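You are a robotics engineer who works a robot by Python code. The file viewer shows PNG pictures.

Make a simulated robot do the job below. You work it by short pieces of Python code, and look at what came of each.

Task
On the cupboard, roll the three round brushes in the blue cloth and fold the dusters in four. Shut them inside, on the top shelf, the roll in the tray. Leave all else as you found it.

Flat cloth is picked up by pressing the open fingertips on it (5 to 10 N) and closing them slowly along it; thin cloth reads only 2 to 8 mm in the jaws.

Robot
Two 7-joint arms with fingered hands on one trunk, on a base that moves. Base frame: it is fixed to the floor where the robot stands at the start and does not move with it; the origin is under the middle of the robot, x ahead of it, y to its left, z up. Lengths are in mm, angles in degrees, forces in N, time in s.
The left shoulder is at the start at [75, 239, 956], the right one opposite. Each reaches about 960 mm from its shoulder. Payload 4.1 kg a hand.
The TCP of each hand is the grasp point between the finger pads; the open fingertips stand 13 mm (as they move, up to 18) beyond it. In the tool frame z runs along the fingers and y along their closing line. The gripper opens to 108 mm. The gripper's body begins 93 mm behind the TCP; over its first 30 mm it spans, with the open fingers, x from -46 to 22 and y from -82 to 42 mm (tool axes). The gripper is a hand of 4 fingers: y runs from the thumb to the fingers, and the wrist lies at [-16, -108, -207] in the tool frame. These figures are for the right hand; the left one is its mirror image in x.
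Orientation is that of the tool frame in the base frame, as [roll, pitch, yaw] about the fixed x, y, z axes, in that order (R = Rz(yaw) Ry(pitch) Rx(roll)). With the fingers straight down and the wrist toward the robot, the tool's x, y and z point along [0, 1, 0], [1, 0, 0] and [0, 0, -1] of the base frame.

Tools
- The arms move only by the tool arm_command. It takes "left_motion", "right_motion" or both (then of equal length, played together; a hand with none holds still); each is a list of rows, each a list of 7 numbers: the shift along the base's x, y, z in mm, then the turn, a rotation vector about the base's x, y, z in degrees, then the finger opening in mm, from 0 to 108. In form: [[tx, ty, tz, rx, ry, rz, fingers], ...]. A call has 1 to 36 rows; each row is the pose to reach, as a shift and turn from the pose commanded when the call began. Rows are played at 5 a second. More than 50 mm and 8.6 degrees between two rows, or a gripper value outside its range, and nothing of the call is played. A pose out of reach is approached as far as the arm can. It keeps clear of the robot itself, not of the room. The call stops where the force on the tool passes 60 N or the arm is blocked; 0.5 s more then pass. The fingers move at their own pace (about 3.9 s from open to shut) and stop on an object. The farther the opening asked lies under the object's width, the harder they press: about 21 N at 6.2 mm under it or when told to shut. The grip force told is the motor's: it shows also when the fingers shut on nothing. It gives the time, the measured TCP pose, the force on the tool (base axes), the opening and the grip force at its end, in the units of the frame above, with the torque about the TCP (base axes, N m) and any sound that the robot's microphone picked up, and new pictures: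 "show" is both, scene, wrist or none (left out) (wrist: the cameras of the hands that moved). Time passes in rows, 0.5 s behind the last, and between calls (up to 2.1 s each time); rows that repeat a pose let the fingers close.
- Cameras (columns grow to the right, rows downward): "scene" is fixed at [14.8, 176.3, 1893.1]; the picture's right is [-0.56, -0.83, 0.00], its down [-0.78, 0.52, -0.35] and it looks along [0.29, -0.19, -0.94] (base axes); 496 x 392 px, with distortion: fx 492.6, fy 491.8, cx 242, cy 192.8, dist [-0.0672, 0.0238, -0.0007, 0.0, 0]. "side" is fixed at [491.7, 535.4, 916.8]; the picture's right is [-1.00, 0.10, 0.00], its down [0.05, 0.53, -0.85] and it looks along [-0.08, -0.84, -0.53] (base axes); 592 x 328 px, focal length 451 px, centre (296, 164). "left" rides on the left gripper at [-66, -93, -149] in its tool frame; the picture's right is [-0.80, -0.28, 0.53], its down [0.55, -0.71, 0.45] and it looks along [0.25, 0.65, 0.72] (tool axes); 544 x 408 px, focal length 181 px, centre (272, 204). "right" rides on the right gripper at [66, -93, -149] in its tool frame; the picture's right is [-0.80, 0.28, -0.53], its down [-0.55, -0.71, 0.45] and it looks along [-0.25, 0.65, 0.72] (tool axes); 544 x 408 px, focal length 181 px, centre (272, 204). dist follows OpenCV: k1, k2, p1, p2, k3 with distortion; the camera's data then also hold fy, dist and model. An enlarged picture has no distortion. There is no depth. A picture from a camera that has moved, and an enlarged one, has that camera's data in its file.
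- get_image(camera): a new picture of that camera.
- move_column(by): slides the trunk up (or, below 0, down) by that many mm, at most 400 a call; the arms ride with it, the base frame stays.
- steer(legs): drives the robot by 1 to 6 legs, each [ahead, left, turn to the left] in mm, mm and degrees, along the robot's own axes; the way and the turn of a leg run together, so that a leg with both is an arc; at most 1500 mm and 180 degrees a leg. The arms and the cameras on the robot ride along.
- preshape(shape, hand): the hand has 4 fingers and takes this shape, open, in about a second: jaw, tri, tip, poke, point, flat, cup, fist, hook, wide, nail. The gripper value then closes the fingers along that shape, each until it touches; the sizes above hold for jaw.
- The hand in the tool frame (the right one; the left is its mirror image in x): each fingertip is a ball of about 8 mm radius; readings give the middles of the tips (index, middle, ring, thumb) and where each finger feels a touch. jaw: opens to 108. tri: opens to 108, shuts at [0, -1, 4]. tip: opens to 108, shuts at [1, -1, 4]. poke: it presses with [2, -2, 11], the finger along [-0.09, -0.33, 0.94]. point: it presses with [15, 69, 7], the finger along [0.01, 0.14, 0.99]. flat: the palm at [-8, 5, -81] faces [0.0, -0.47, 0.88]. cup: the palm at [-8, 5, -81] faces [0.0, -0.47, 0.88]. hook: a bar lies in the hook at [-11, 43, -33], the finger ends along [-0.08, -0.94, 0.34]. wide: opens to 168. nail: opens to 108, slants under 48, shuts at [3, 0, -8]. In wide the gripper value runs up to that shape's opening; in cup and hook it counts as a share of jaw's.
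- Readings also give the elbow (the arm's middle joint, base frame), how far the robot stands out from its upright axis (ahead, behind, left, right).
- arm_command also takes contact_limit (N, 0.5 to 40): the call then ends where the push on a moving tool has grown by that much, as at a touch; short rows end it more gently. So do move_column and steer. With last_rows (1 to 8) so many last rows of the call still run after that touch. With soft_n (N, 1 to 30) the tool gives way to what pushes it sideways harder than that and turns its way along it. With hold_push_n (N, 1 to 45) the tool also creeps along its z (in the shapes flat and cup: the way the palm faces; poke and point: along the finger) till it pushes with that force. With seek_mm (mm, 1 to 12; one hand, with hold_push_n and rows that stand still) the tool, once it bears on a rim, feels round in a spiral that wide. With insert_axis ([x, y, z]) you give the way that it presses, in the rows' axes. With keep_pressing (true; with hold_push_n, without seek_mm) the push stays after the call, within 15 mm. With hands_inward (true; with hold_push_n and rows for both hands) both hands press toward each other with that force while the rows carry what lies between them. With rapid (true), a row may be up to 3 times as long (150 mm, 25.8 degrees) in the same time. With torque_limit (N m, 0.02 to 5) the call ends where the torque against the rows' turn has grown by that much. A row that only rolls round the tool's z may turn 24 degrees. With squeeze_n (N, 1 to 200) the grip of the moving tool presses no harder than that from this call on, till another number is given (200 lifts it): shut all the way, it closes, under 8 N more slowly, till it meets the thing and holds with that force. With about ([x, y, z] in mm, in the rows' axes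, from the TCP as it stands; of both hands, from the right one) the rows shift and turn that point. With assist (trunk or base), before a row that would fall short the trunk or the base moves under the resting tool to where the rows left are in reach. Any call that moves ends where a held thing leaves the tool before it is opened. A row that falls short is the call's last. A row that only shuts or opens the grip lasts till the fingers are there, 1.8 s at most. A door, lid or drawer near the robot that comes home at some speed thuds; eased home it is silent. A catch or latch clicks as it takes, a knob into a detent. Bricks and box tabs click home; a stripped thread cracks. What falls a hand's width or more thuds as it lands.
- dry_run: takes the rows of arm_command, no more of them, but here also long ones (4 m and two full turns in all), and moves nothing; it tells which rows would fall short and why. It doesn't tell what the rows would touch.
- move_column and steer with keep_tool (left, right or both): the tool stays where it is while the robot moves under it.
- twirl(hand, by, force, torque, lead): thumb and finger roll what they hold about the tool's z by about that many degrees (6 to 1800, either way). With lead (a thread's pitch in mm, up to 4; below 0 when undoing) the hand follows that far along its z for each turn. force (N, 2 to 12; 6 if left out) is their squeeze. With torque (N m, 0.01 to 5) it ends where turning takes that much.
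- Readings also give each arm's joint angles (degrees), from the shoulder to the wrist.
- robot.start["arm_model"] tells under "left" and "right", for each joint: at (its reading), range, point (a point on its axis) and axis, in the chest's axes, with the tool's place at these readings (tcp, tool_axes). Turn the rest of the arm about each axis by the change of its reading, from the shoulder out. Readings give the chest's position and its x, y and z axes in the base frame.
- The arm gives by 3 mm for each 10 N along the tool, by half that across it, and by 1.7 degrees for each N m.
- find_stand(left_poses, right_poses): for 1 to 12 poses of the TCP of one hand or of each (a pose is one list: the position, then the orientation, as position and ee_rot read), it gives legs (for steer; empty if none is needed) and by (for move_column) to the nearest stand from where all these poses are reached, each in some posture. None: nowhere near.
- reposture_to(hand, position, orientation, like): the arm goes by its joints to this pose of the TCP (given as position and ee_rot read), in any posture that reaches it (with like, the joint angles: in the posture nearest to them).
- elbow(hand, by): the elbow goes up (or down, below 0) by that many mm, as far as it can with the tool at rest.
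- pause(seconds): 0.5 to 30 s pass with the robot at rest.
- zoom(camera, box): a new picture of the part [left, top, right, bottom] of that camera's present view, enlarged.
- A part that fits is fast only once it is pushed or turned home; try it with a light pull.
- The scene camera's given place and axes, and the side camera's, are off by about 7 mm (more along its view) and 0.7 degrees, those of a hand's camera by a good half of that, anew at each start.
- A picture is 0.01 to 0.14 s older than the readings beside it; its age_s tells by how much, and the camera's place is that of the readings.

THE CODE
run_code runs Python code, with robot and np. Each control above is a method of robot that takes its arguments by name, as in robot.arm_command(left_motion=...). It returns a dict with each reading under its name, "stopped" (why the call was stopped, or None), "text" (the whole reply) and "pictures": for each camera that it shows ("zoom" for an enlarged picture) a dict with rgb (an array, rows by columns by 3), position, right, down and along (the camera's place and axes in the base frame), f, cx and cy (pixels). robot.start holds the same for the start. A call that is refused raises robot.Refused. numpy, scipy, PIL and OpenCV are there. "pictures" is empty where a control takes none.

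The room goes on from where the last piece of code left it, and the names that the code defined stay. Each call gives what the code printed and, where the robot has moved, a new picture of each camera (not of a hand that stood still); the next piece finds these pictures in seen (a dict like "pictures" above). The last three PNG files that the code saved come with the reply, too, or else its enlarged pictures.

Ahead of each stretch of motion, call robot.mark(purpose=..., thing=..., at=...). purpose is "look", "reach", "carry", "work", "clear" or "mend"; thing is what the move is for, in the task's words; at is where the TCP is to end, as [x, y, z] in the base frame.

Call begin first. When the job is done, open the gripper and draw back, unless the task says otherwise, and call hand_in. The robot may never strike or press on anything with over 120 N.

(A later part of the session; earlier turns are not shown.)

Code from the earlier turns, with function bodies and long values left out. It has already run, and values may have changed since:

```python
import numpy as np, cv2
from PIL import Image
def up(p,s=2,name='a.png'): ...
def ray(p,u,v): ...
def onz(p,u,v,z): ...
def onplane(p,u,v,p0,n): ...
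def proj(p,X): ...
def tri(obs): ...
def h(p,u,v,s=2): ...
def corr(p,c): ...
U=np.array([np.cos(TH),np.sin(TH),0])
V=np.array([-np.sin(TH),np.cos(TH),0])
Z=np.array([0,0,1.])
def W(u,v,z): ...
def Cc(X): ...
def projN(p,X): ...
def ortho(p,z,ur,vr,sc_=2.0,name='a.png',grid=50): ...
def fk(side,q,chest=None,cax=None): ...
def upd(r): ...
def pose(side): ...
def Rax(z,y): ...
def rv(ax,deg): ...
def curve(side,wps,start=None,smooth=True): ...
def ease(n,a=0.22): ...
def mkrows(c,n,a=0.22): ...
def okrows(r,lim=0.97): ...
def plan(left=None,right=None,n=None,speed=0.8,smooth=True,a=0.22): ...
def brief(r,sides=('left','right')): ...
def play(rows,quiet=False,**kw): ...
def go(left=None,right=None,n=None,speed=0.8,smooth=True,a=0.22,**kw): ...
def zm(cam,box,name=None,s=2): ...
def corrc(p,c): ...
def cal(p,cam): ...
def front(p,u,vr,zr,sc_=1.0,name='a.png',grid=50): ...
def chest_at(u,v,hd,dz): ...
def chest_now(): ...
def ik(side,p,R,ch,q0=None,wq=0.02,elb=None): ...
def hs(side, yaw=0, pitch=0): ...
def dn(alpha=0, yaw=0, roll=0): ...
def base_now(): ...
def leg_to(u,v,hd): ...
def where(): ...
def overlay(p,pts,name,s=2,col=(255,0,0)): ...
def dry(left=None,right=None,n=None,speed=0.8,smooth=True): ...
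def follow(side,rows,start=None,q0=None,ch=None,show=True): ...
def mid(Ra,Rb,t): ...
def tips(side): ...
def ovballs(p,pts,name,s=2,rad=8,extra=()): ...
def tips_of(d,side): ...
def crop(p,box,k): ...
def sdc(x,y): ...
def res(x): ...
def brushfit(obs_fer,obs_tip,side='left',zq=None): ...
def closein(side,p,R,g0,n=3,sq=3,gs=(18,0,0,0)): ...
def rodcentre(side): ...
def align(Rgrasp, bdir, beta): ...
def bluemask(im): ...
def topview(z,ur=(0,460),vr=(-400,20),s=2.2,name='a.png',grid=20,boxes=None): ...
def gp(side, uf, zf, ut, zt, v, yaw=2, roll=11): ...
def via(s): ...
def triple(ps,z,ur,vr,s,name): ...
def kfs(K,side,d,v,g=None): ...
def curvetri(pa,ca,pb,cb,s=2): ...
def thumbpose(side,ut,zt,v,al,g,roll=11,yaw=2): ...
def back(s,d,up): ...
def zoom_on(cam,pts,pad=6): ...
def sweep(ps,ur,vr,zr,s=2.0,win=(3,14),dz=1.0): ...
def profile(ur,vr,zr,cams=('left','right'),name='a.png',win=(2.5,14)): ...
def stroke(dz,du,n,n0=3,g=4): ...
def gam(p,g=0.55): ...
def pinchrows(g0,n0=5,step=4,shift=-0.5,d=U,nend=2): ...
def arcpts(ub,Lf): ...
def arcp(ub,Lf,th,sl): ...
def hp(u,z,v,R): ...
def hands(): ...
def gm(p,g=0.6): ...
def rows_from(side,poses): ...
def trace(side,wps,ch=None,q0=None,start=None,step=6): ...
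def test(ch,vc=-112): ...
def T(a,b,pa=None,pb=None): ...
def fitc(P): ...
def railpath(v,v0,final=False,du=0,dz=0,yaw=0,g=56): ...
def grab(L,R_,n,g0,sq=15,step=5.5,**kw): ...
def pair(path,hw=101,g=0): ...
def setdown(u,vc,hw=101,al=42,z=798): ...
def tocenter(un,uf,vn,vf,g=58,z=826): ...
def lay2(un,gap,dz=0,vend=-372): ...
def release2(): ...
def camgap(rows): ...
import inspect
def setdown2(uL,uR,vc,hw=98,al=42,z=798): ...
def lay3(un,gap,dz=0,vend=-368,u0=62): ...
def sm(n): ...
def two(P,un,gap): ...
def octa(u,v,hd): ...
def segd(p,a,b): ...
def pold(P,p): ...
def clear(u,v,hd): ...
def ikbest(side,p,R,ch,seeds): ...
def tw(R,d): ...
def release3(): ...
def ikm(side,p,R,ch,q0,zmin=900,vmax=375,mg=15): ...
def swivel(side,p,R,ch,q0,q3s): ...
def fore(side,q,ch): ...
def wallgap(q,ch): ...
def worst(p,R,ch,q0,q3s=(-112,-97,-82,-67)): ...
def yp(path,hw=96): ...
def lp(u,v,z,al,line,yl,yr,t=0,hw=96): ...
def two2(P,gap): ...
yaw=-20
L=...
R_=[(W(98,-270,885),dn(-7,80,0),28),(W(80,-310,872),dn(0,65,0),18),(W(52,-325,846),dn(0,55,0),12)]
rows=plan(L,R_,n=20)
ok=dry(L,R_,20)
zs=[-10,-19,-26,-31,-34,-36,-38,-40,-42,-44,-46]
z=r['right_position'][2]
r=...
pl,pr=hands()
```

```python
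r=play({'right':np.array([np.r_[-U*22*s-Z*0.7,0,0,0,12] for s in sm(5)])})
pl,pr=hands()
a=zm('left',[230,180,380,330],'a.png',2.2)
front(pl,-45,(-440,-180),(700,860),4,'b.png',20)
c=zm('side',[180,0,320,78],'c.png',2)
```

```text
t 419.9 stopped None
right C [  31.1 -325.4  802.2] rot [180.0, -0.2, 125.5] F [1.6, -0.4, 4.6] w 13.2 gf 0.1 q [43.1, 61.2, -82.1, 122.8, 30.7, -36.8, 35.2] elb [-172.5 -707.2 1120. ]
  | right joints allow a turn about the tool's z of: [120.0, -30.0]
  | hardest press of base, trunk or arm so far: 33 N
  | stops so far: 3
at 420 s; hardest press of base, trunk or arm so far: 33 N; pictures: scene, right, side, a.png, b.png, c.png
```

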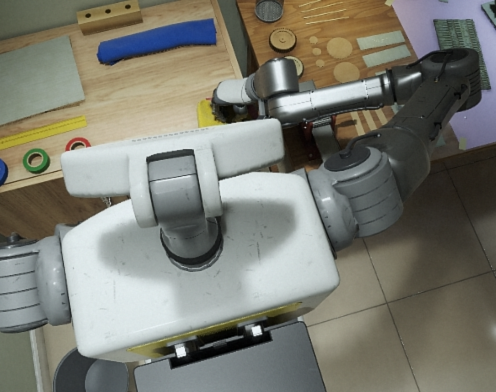

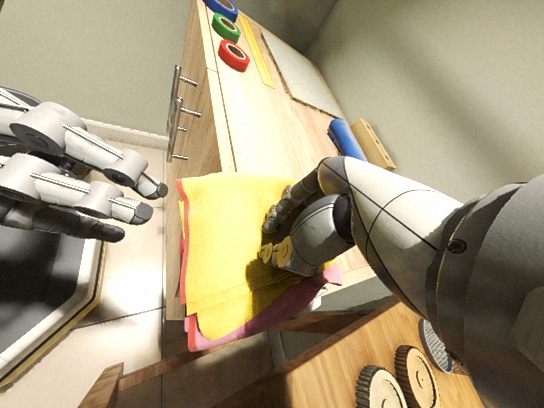

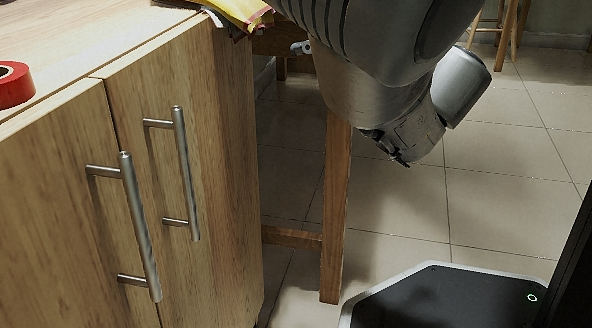

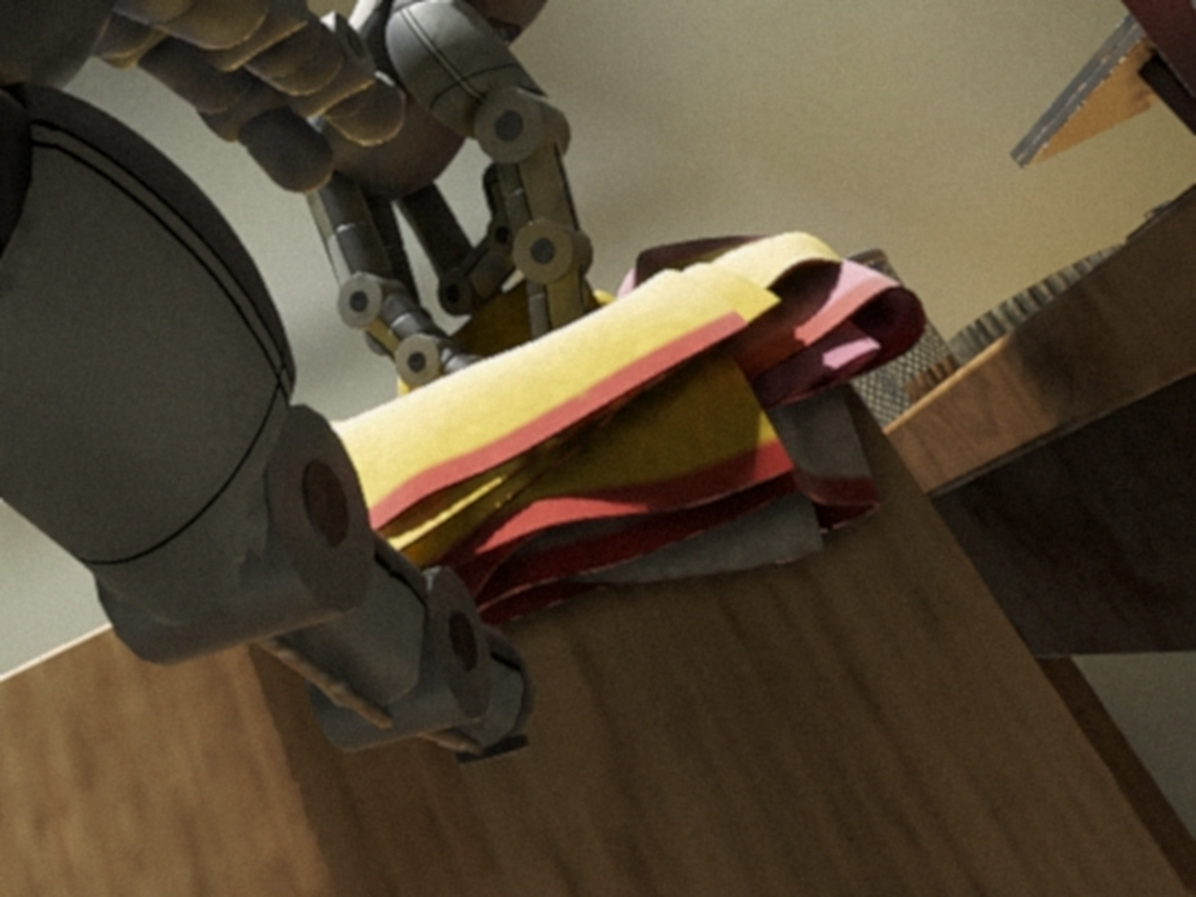

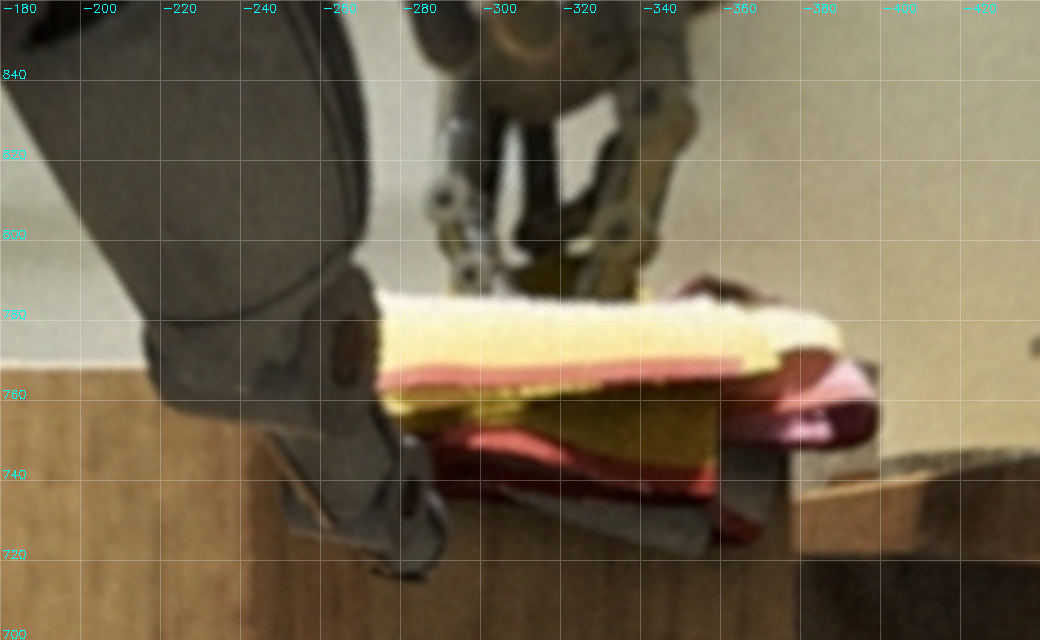

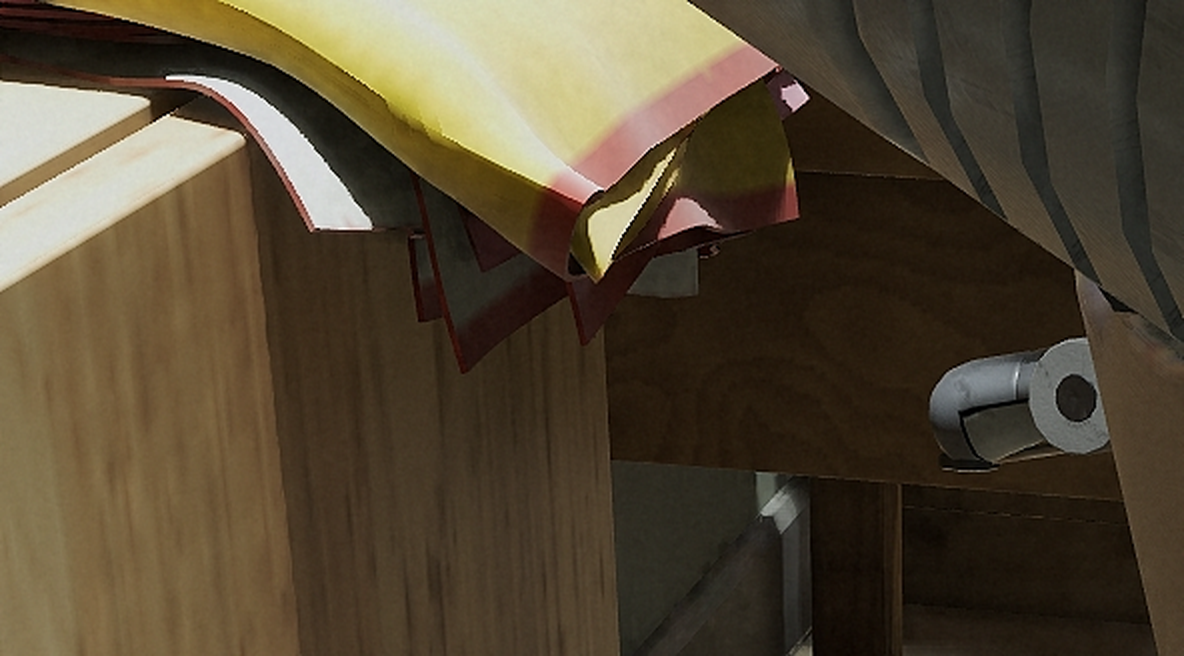

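```python
cs=cal(c,'side'); al=cal(a,'left')
for pa,pb in (((822,548),(698,295)),((795,472),(799,218)),((740,313),(780,68))):
    X,e=tri([h(al,*pa,2.2),h(cs,*pb,2)]); print(Cc(X),e)
for (x,y),vs in (((313,231),(-222,-228)),((418,321),(-255,-265,-275)),((465,373),(-245,-255)),((420,232),(-260,-275,-290)),((630,296),(-320,-335))):
    print((x,y),[Cc(onplane(*h(cs,x,y),W(0,v,0),V)).round() for v in vs])
print('door top edge',[Cc(onplane(*h(cs,x,y),W(0,0,781),Z)).round() for x,y in ((0,290),(240,142))])
print([Cc(t).round() for t in tips('left')])
```

```text
[ -34.8 -357.   720.7] [0.5, 0.5]
[ -54.8 -355.9  735.5] [0.5, 0.5]
[ -51.1 -363.   764.3] [3.7, 3.7]
(313, 231) [array([ -19., -222.,  766.]), array([ -16., -228.,  764.])]
(418, 321) [array([ -21., -255.,  743.]), array([ -17., -265.,  740.]), array([ -13., -275.,  737.])]
(465, 373) [array([ -32., -245.,  738.]), array([ -28., -255.,  735.])]
(420, 232) [array([ -20., -260.,  756.]), array([ -14., -275.,  752.]), array([  -8., -290.,  747.])]
(630, 296) [array([ -34., -320.,  730.]), array([ -29., -335.,  726.])]
door top edge [array([ -14., -132.,  781.]), array([ -13., -211.,  781.])]
[array([ -84., -311.,  833.]), array([ -78., -294.,  833.]), array([-145., -250.,  787.]), array([-105., -286.,  726.])]
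at 420 s; hardest press of base, trunk or arm so far: 33 N; pictures: none, as the robot has not moved
```

```python
print('right tips',[Cc(t).round() for t in tips('right')])
def thumb_pose(u,v,z,g,al,yaw):
    R=dn(al,yaw,0); return W(u,v,z)-R.apply([3,-(8.5+g/2),3]),R,g
seq=[(-60,-320,709,90,84,-20),(-21,-334,708,86,86,-20),(-21,-334,721,78,86,-20),(-30,-331,733,64,86,-20),(-37,-327,752,42,86,-20),(-39,-324,772,16,86,-20)]
Lw=[thumb_pose(*s) for s in seq]
for p,R,g in Lw: print(Cc(p).round(),'fingers',Cc(p+R.apply([-9,8+g/2,4])).round(),Cc(p+R.apply([9,8+g/2,4])).round())
q=trace('left',Lw,step=3); dry(Lw[:2],None,8)
```

```text
right tips [array([  31., -309.,  798.]), array([  48., -320.,  797.]), array([  49., -348.,  861.]), array([  22., -338.,  799.])]
[ -59. -324.  763.] fingers [ -53. -335.  815.] [ -47. -319.  815.]
[ -21. -337.  760.] fingers [ -17. -348.  810.] [ -11. -331.  810.]
[ -22. -337.  769.] fingers [ -18. -348.  815.] [ -12. -331.  815.]
[ -31. -334.  774.] fingers [ -28. -345.  813.] [ -22. -328.  813.]
[ -39. -329.  782.] fingers [ -36. -340.  810.] [ -30. -323.  810.]
[ -42. -326.  789.] fingers [ -40. -336.  804.] [ -34. -319.  804.]
   l [ -59. -324.  763.] [  26.   -1. -106.   46.  -91.  -99.  139.] err 0 el [-240.   14.  896.] wr [-257. -234.  677.]
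   l [ -21. -337.  760.] [  27.   -6. -105.   35.  -90.  -98.  146.] err 0 el [-236.  -17.  903.] wr [-217. -249.  666.]
   l [ -22. -337.  769.] [  28.   -5. -104.   39.  -90.  -98.  144.] err 0 el [-230.   -9.  904.] wr [-217. -249.  675.]
   l [ -31. -334.  774.] [  28.   -3. -105.   42.  -91.  -99.  141.] err 0 el [-228.    0.  903.] wr [-227. -245.  680.]
   l [ -39. -329.  782.] [  28.   -2. -105.   47.  -91.  -99.  139.] err 0 el [-225.   12.  903.] wr [-235. -241.  688.]
   l [ -42. -326.  789.] [  28.   -0. -105.   50.  -91.  -99.  137.] err 0 el [-221.   20.  903.] wr [-237. -238.  695.]
8 rows: every row is in reach
at 420 s; hardest press of base, trunk or arm so far: 33 N; pictures: scene, side
```

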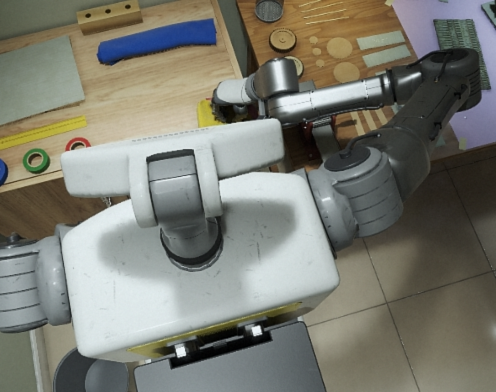

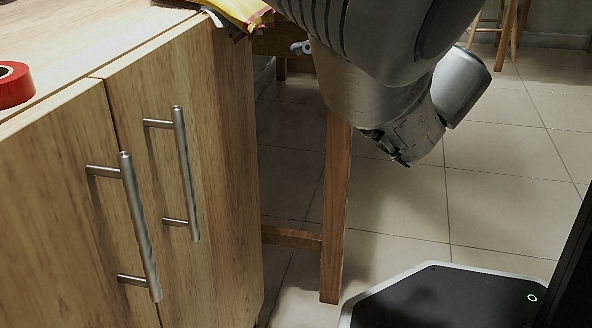

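```python
robot.mark(purpose='reach',thing='the stack of folded dusters',at=W(-42,-326,789).tolist())
r=go(Lw[:2],None,n=8)
print([Cc(t).round() for t in tips('left')])
a=zm('left',[230,180,380,330],'a.png',2.2)
c=zm('side',[180,0,320,78],'c.png',2)
```

```text
t 422.7 stopped None
left C [ -22.1 -337.   759.1] rot [94.1, -0.2, 50.2] F [-3.7, 1.7, 1.0] w 86.1 gf 0.0 q [23.3, -5.2, -93.5, 35.5, -102.8, -93.9, 145.8] elb [-253.    -8.9  895. ]
  | left joints allow a turn about the tool's z of: [230.0, 0.0]
  | hardest press of base, trunk or arm so far: 33 N
  | stops so far: 3
[array([ -18., -348.,  810.]), array([ -12., -332.,  810.]), array([ -70., -291.,  755.]), array([ -20., -331.,  710.])]
at 423 s; hardest press of base, trunk or arm so far: 33 N; pictures: scene, left, side, a.png, c.png
```

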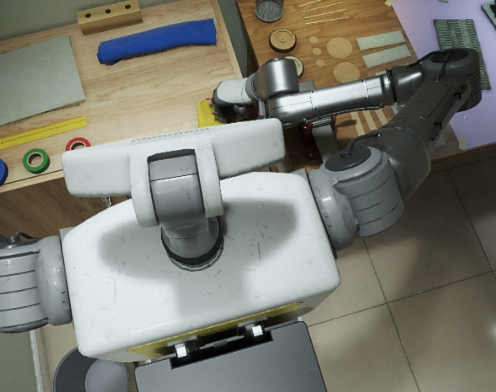

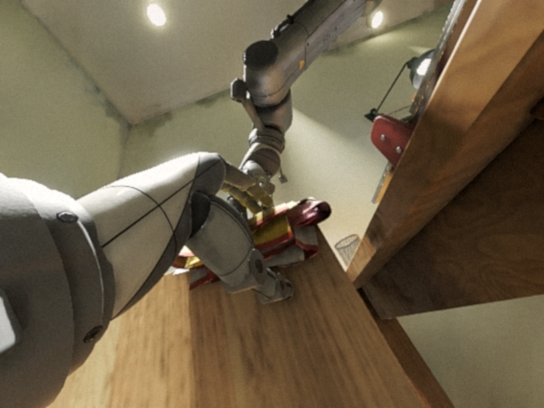

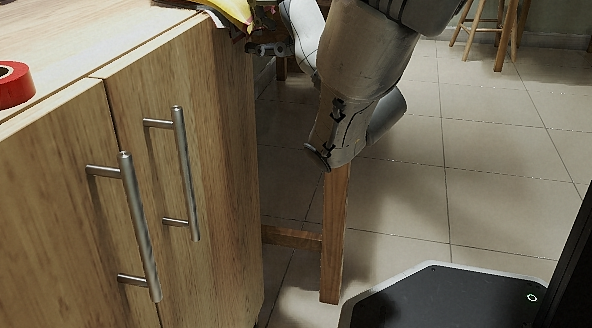

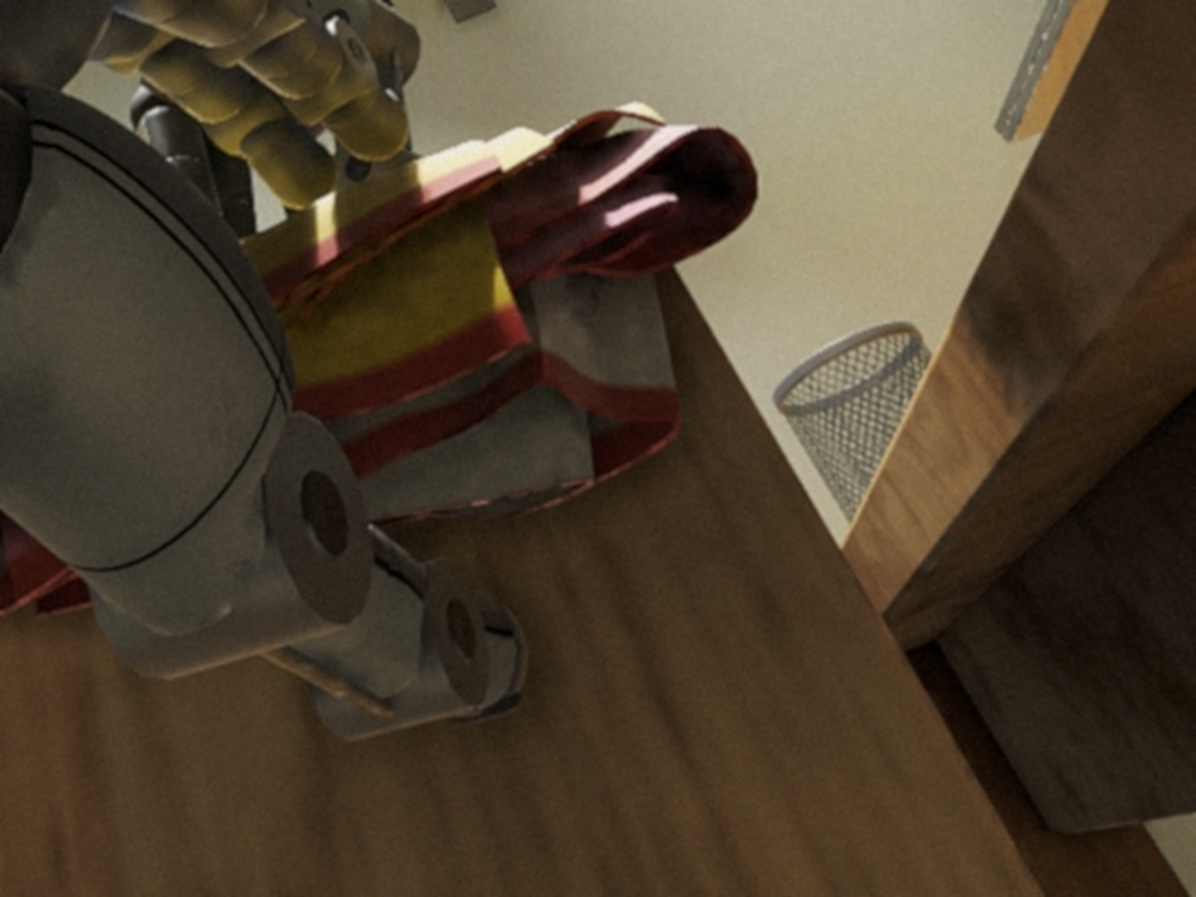

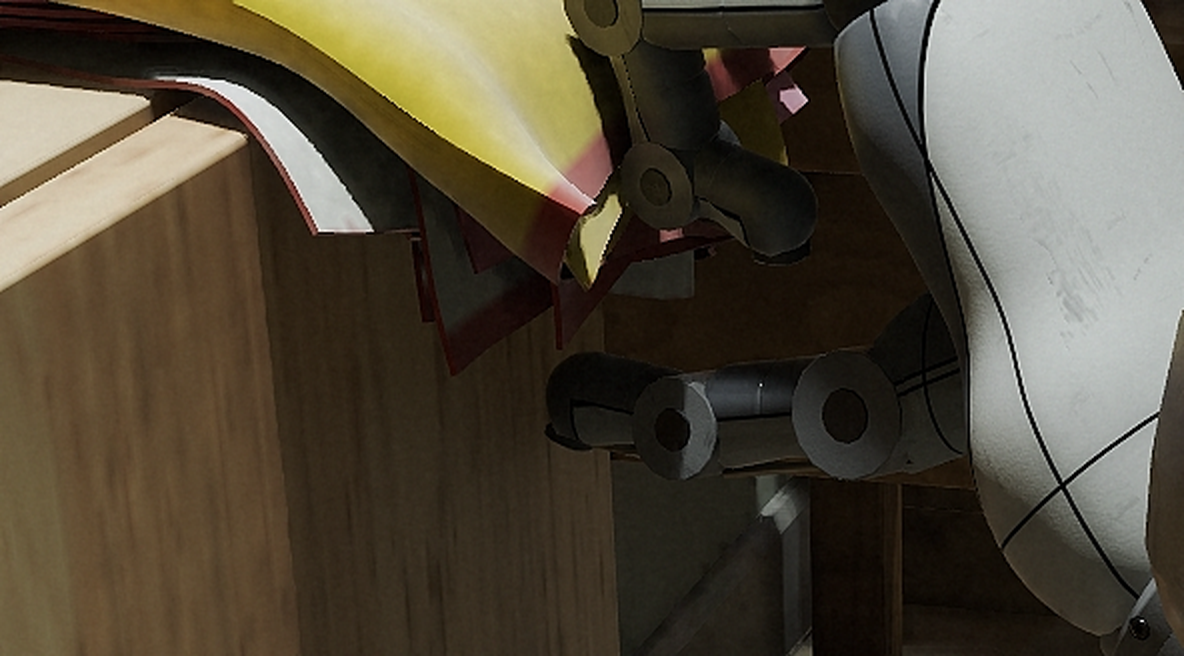

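```python
S=np.array([(-20,-331,710,86),(-19,-333,722,78),(-28,-331,734,64),(-36,-327,752,42),(-38,-324,770,16),(-38,-324,774,6)],float)
gs=list(np.arange(81,8,-5.2))+[6,0,0,0]
P=[]
for g in gs:
    ge=max(g,9); u,v,z=[np.interp(-ge,-S[:,3],S[:,i]) for i in range(3)]
    p,R,_=thumb_pose(u,v,z,ge,86,-20); P.append((p,R,g))
rows=rows_from('left',P); print(np.round(rows[:,[0,1,2,6]]))
r=play({'left':rows},squeeze_n=20)
print([Cc(t).round() for t in tips('left')])
a=zm('left',[200,170,360,330],'a.png',2.2)
c=zm('side',[180,0,320,78],'c.png',2)
b=zm('right',[100,150,300,370],'b.png',2)
```

```text
[[  3.   1.   7.  81.]
 [  1.   1.  11.  76.]
 [ -2.   3.  13.  71.]
 [ -5.   5.  15.  65.]
 [ -7.   7.  17.  60.]
 [ -8.   8.  18.  55.]
 [-10.  10.  20.  50.]
 [-11.  12.  22.  45.]
 [-12.  13.  23.  39.]
 [-13.  14.  24.  34.]
 [-13.  14.  25.  29.]
 [-13.  15.  26.  24.]
 [-14.  16.  27.  19.]
 [-14.  17.  27.  13.]
 [-14.  17.  27.   8.]
 [-14.  17.  27.   6.]
 [-14.  17.  27.   0.]
 [-14.  17.  27.   0.]
 [-14.  17.  27.   0.]]
t 433.2 stopped None
left C [ -40.4 -326.   786.4] rot [94.1, -0.2, 50.2] F [-2.6, 0.0, 1.4] w 4.6 gf 19.9 q [22.5, 0.9, -92.7, 49.9, -104.7, -92.0, 137.6] elb [-251.5   31.   890. ]
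  | left_mean force: [-3.43, 0.17, 2.32]
  | right_mean force: [0.3, -0.07, 4.52]
  | left joints allow a turn about the tool's z of: [230.0, -20.0]
  | hardest press of base, trunk or arm so far: 33 N
  | stops so far: 3
[array([ -38., -336.,  798.]), array([ -33., -319.,  797.]), array([ -99., -276.,  787.]), array([ -38., -327.,  777.])]
at 433 s; hardest press of base, trunk or arm so far: 33 N; pictures: scene, left, side, a.png, c.png, b.png
```

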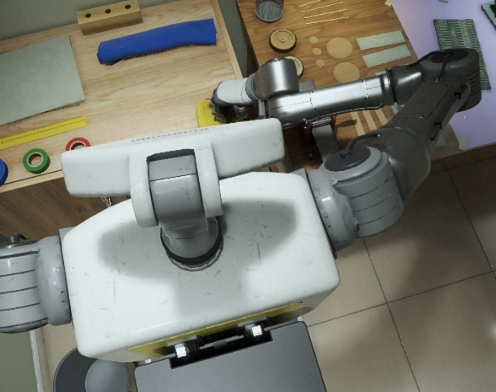

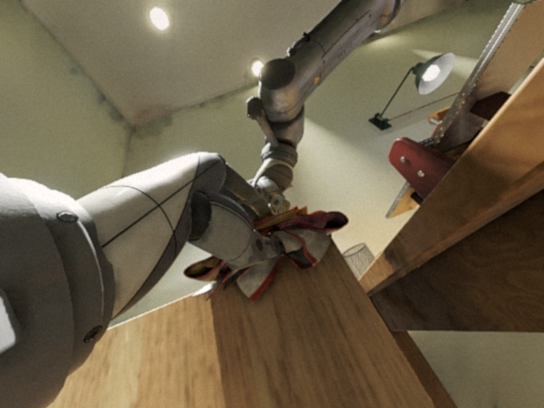

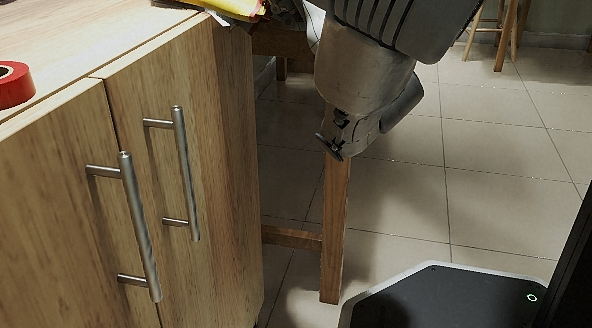

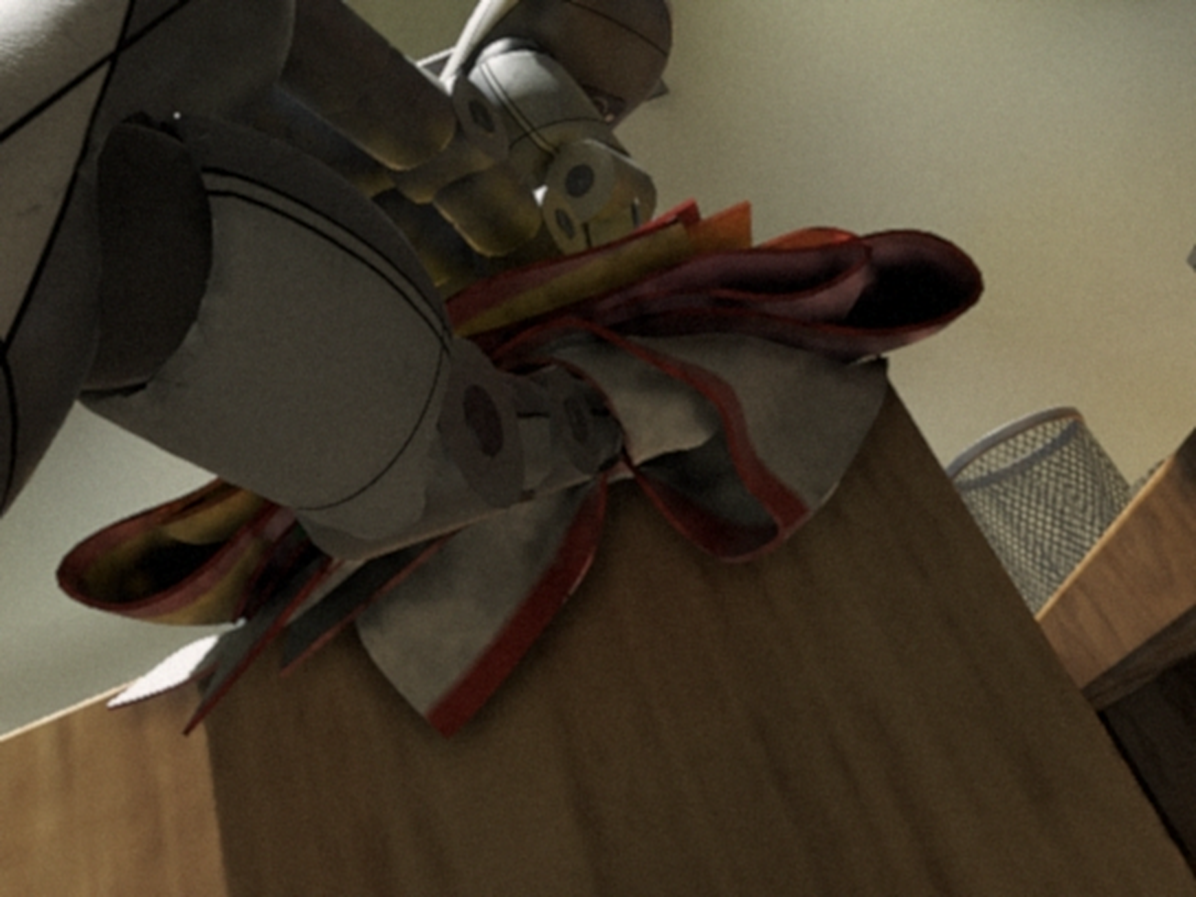

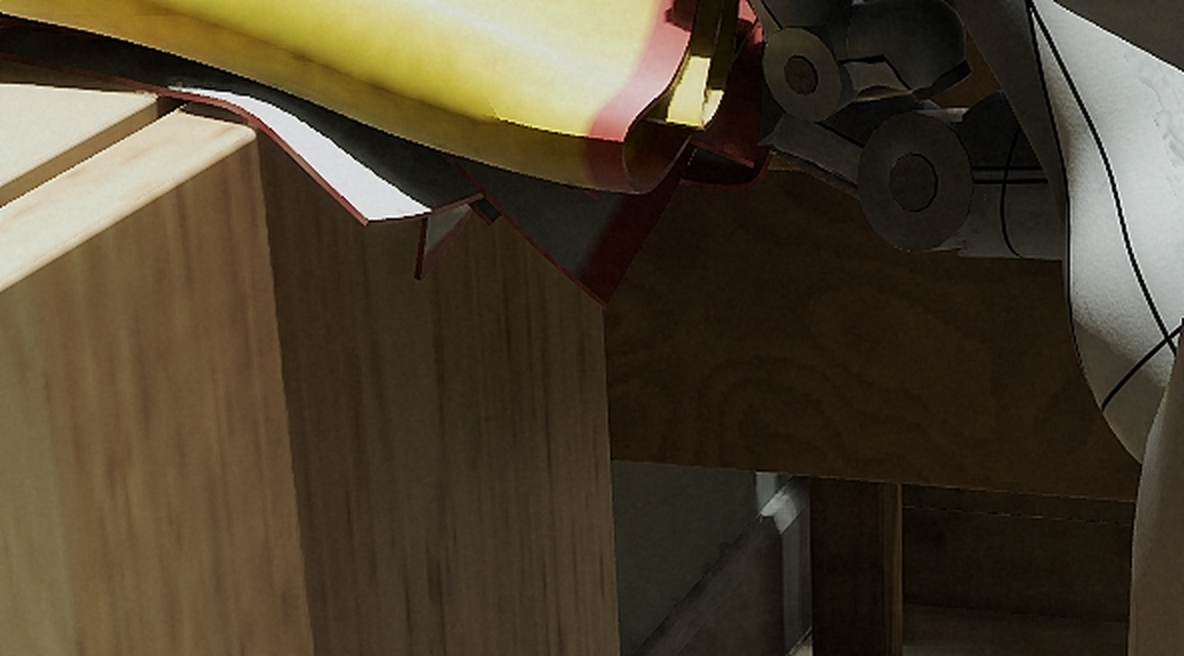

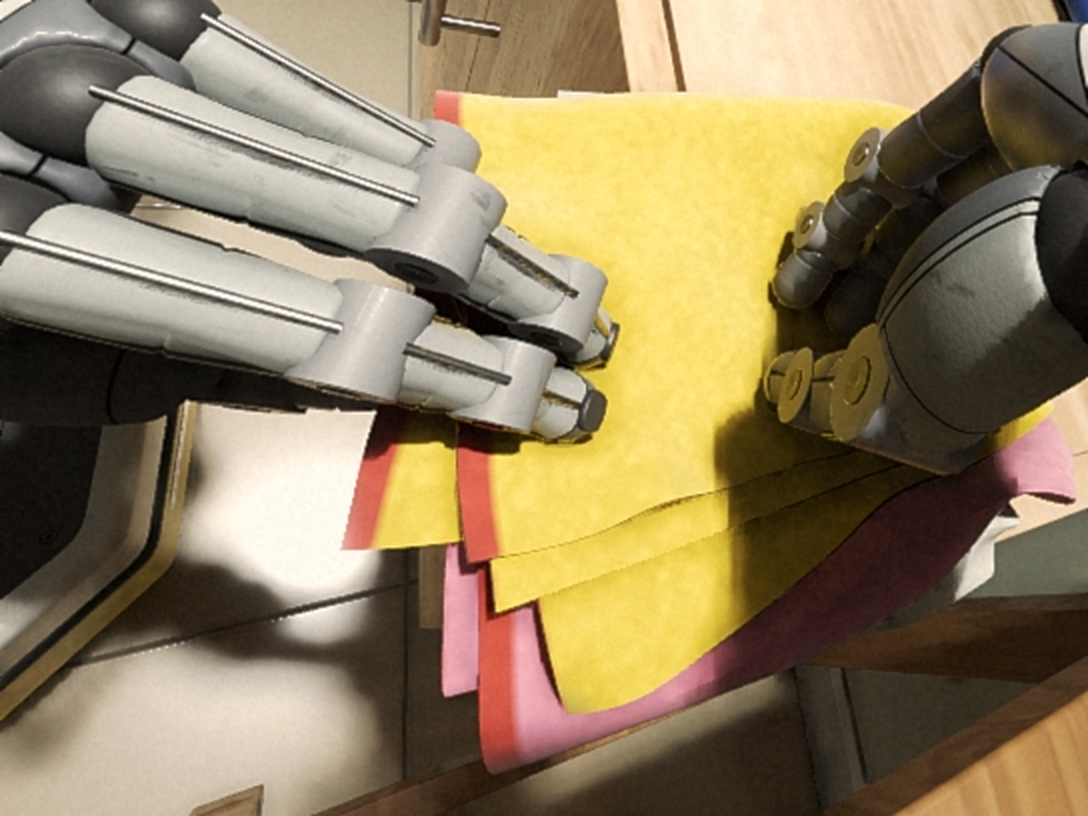

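```python
a=zm('left',[245,222,325,302]); im=gam(a['rgb'],0.55) if 'gam' in globals() else a['rgb']
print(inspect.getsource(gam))
Image.fromarray(np.clip((a['rgb']/255.)**0.55*330,0,255).astype(np.uint8)).resize((1360,1020),Image.BICUBIC).save('a.png')
c=zm('side',[200,0,300,55]); Image.fromarray(np.clip((c['rgb']/255.)**0.55*330,0,255).astype(np.uint8)).resize((1480,820),Image.BICUBIC).save('c.png')
```

```text
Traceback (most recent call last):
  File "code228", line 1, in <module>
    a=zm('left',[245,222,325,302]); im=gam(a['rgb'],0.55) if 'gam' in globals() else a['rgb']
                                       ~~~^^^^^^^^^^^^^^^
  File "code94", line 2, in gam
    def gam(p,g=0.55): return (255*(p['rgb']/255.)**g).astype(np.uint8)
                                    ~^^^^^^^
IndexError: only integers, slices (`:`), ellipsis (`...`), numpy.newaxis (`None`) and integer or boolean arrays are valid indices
at 433 s; hardest press of base, trunk or arm so far: 33 N; pictures: 772_zoom.png
```

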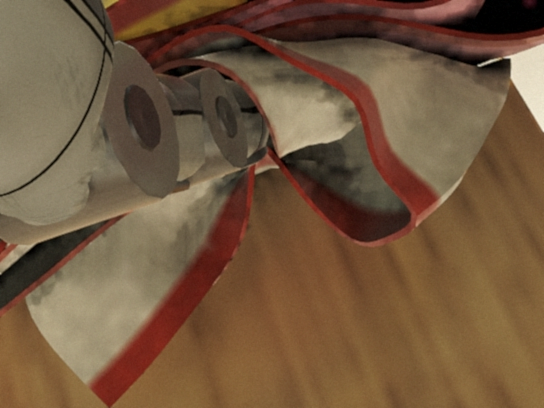

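```python
a=zm('left',[255,235,305,285]); Image.fromarray(gam(a,0.7)).resize((1360,1020),Image.BICUBIC).save('a.png')
a2=zm('left',[195,200,345,310]); Image.fromarray(gam(a2,0.6)).resize((1360,1020),Image.BICUBIC).save('b.png')
c=zm('side',[200,0,300,55]); Image.fromarray(gam(c,0.5)).resize((1480,820),Image.BICUBIC).save('c.png')
```

```text
at 433 s; hardest press of base, trunk or arm so far: 33 N; pictures: a.png, b.png, c.png
```

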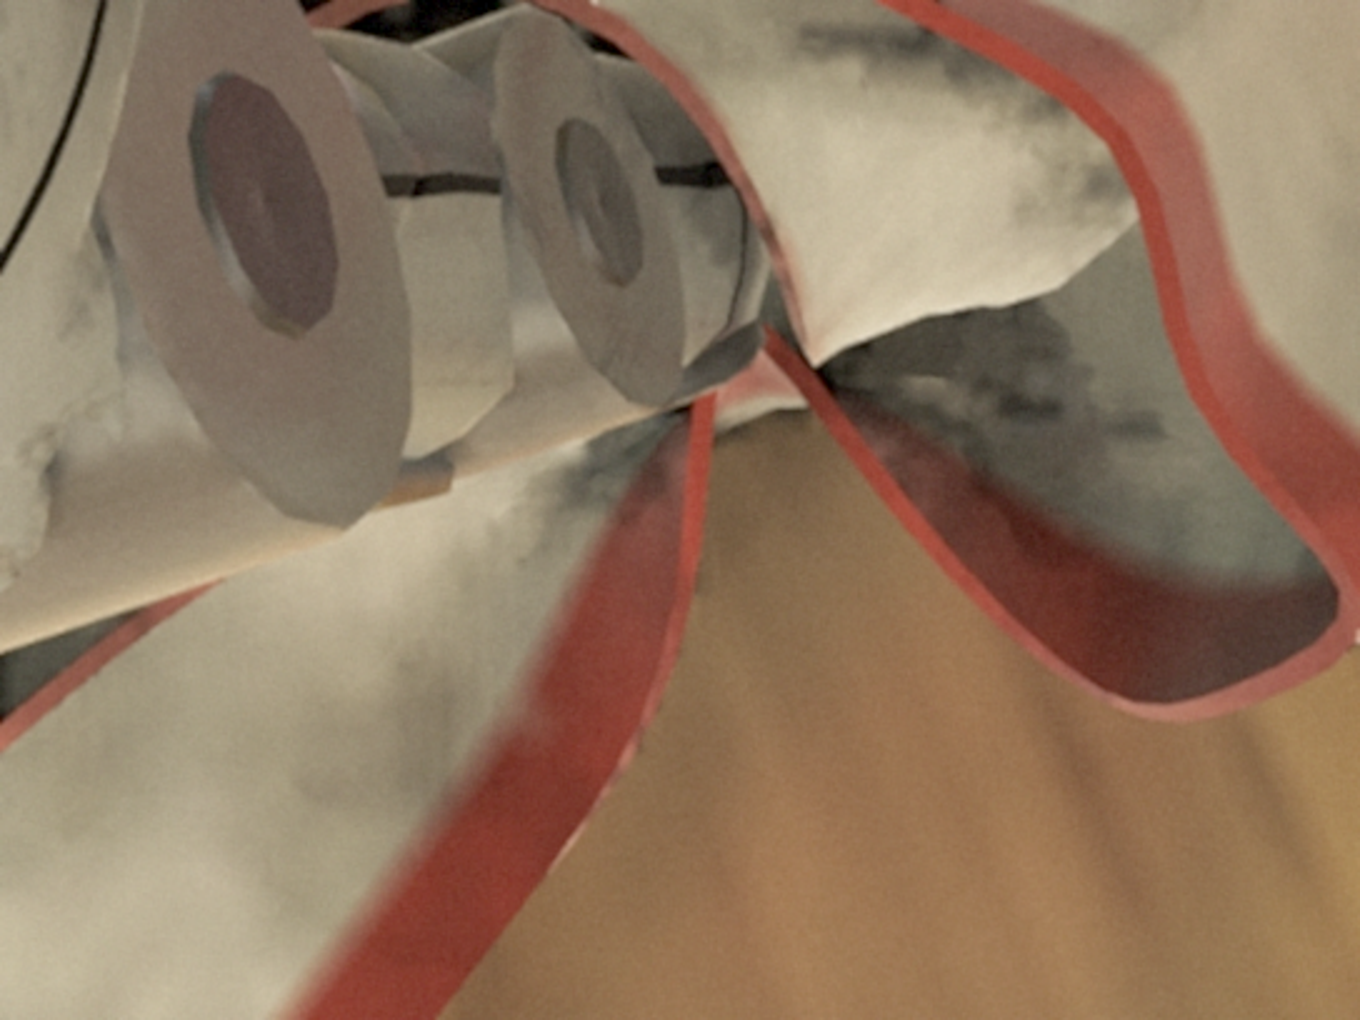

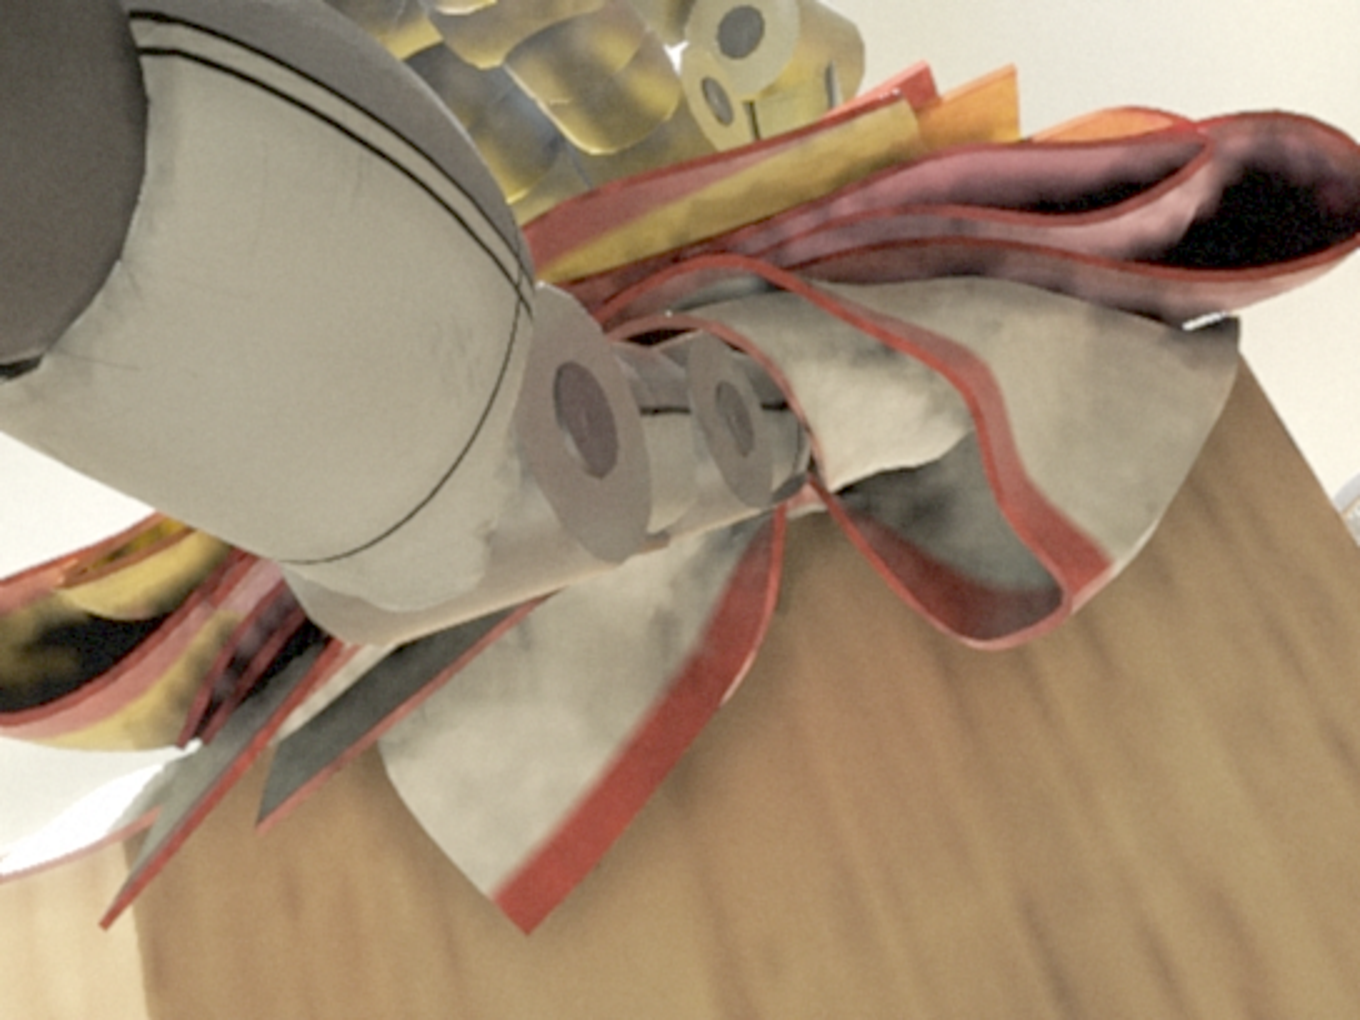

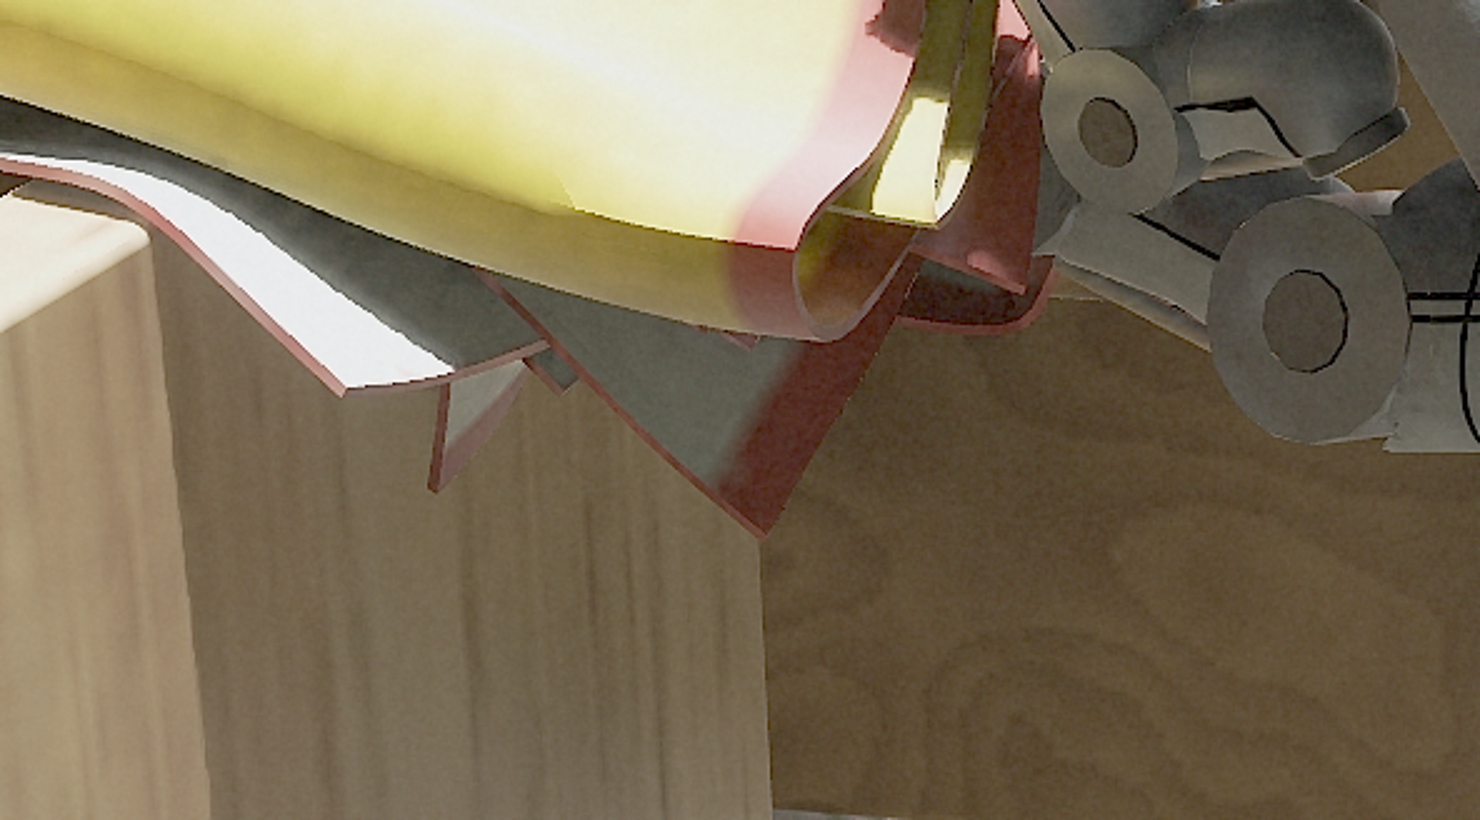

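```python
robot.mark(purpose='mend',thing='the stack of dusters, catch the lowest layer too',at=W(-30,-328,786).tolist())
P=[]
for g,uu in ((10,-38),(16,-39),(22,-40),(28,-42),(34,-44)):
    zt=777-(g-5)*0.98
    p,R,_=thumb_pose(uu,-327,zt,g,86,-20); P.append((p,R,g))
r=play({'left':rows_from('left',P)})
print([Cc(t).round() for t in tips('left')])
a2=zm('left',[195,200,345,330]); Image.fromarray(gam(a2,0.6)).resize((1360,1020),Image.BICUBIC).save('b.png')
c=zm('side',[200,0,300,55]); Image.fromarray(gam(c,0.5)).resize((1480,820),Image.BICUBIC).save('c.png')
```

```text
t 434.9 stopped None
left C [ -46.3 -329.1  773.6] rot [93.6, 0.2, 50.1] F [-3.5, 0.7, 3.0] w 31.7 gf 0.0 q [21.4, -1.4, -92.9, 44.6, -105.5, -93.7, 140.7] elb [-260.3   17.1  889. ]
  | left joints allow a turn about the tool's z of: [230.0, -10.0]
  | hardest press of base, trunk or arm so far: 33 N
  | stops so far: 3
[array([ -44., -339.,  798.]), array([ -38., -323.,  797.]), array([ -94., -283.,  770.]), array([ -45., -328.,  748.])]
at 435 s; hardest press of base, trunk or arm so far: 33 N; pictures: scene, right, left, side, b.png, c.png
```

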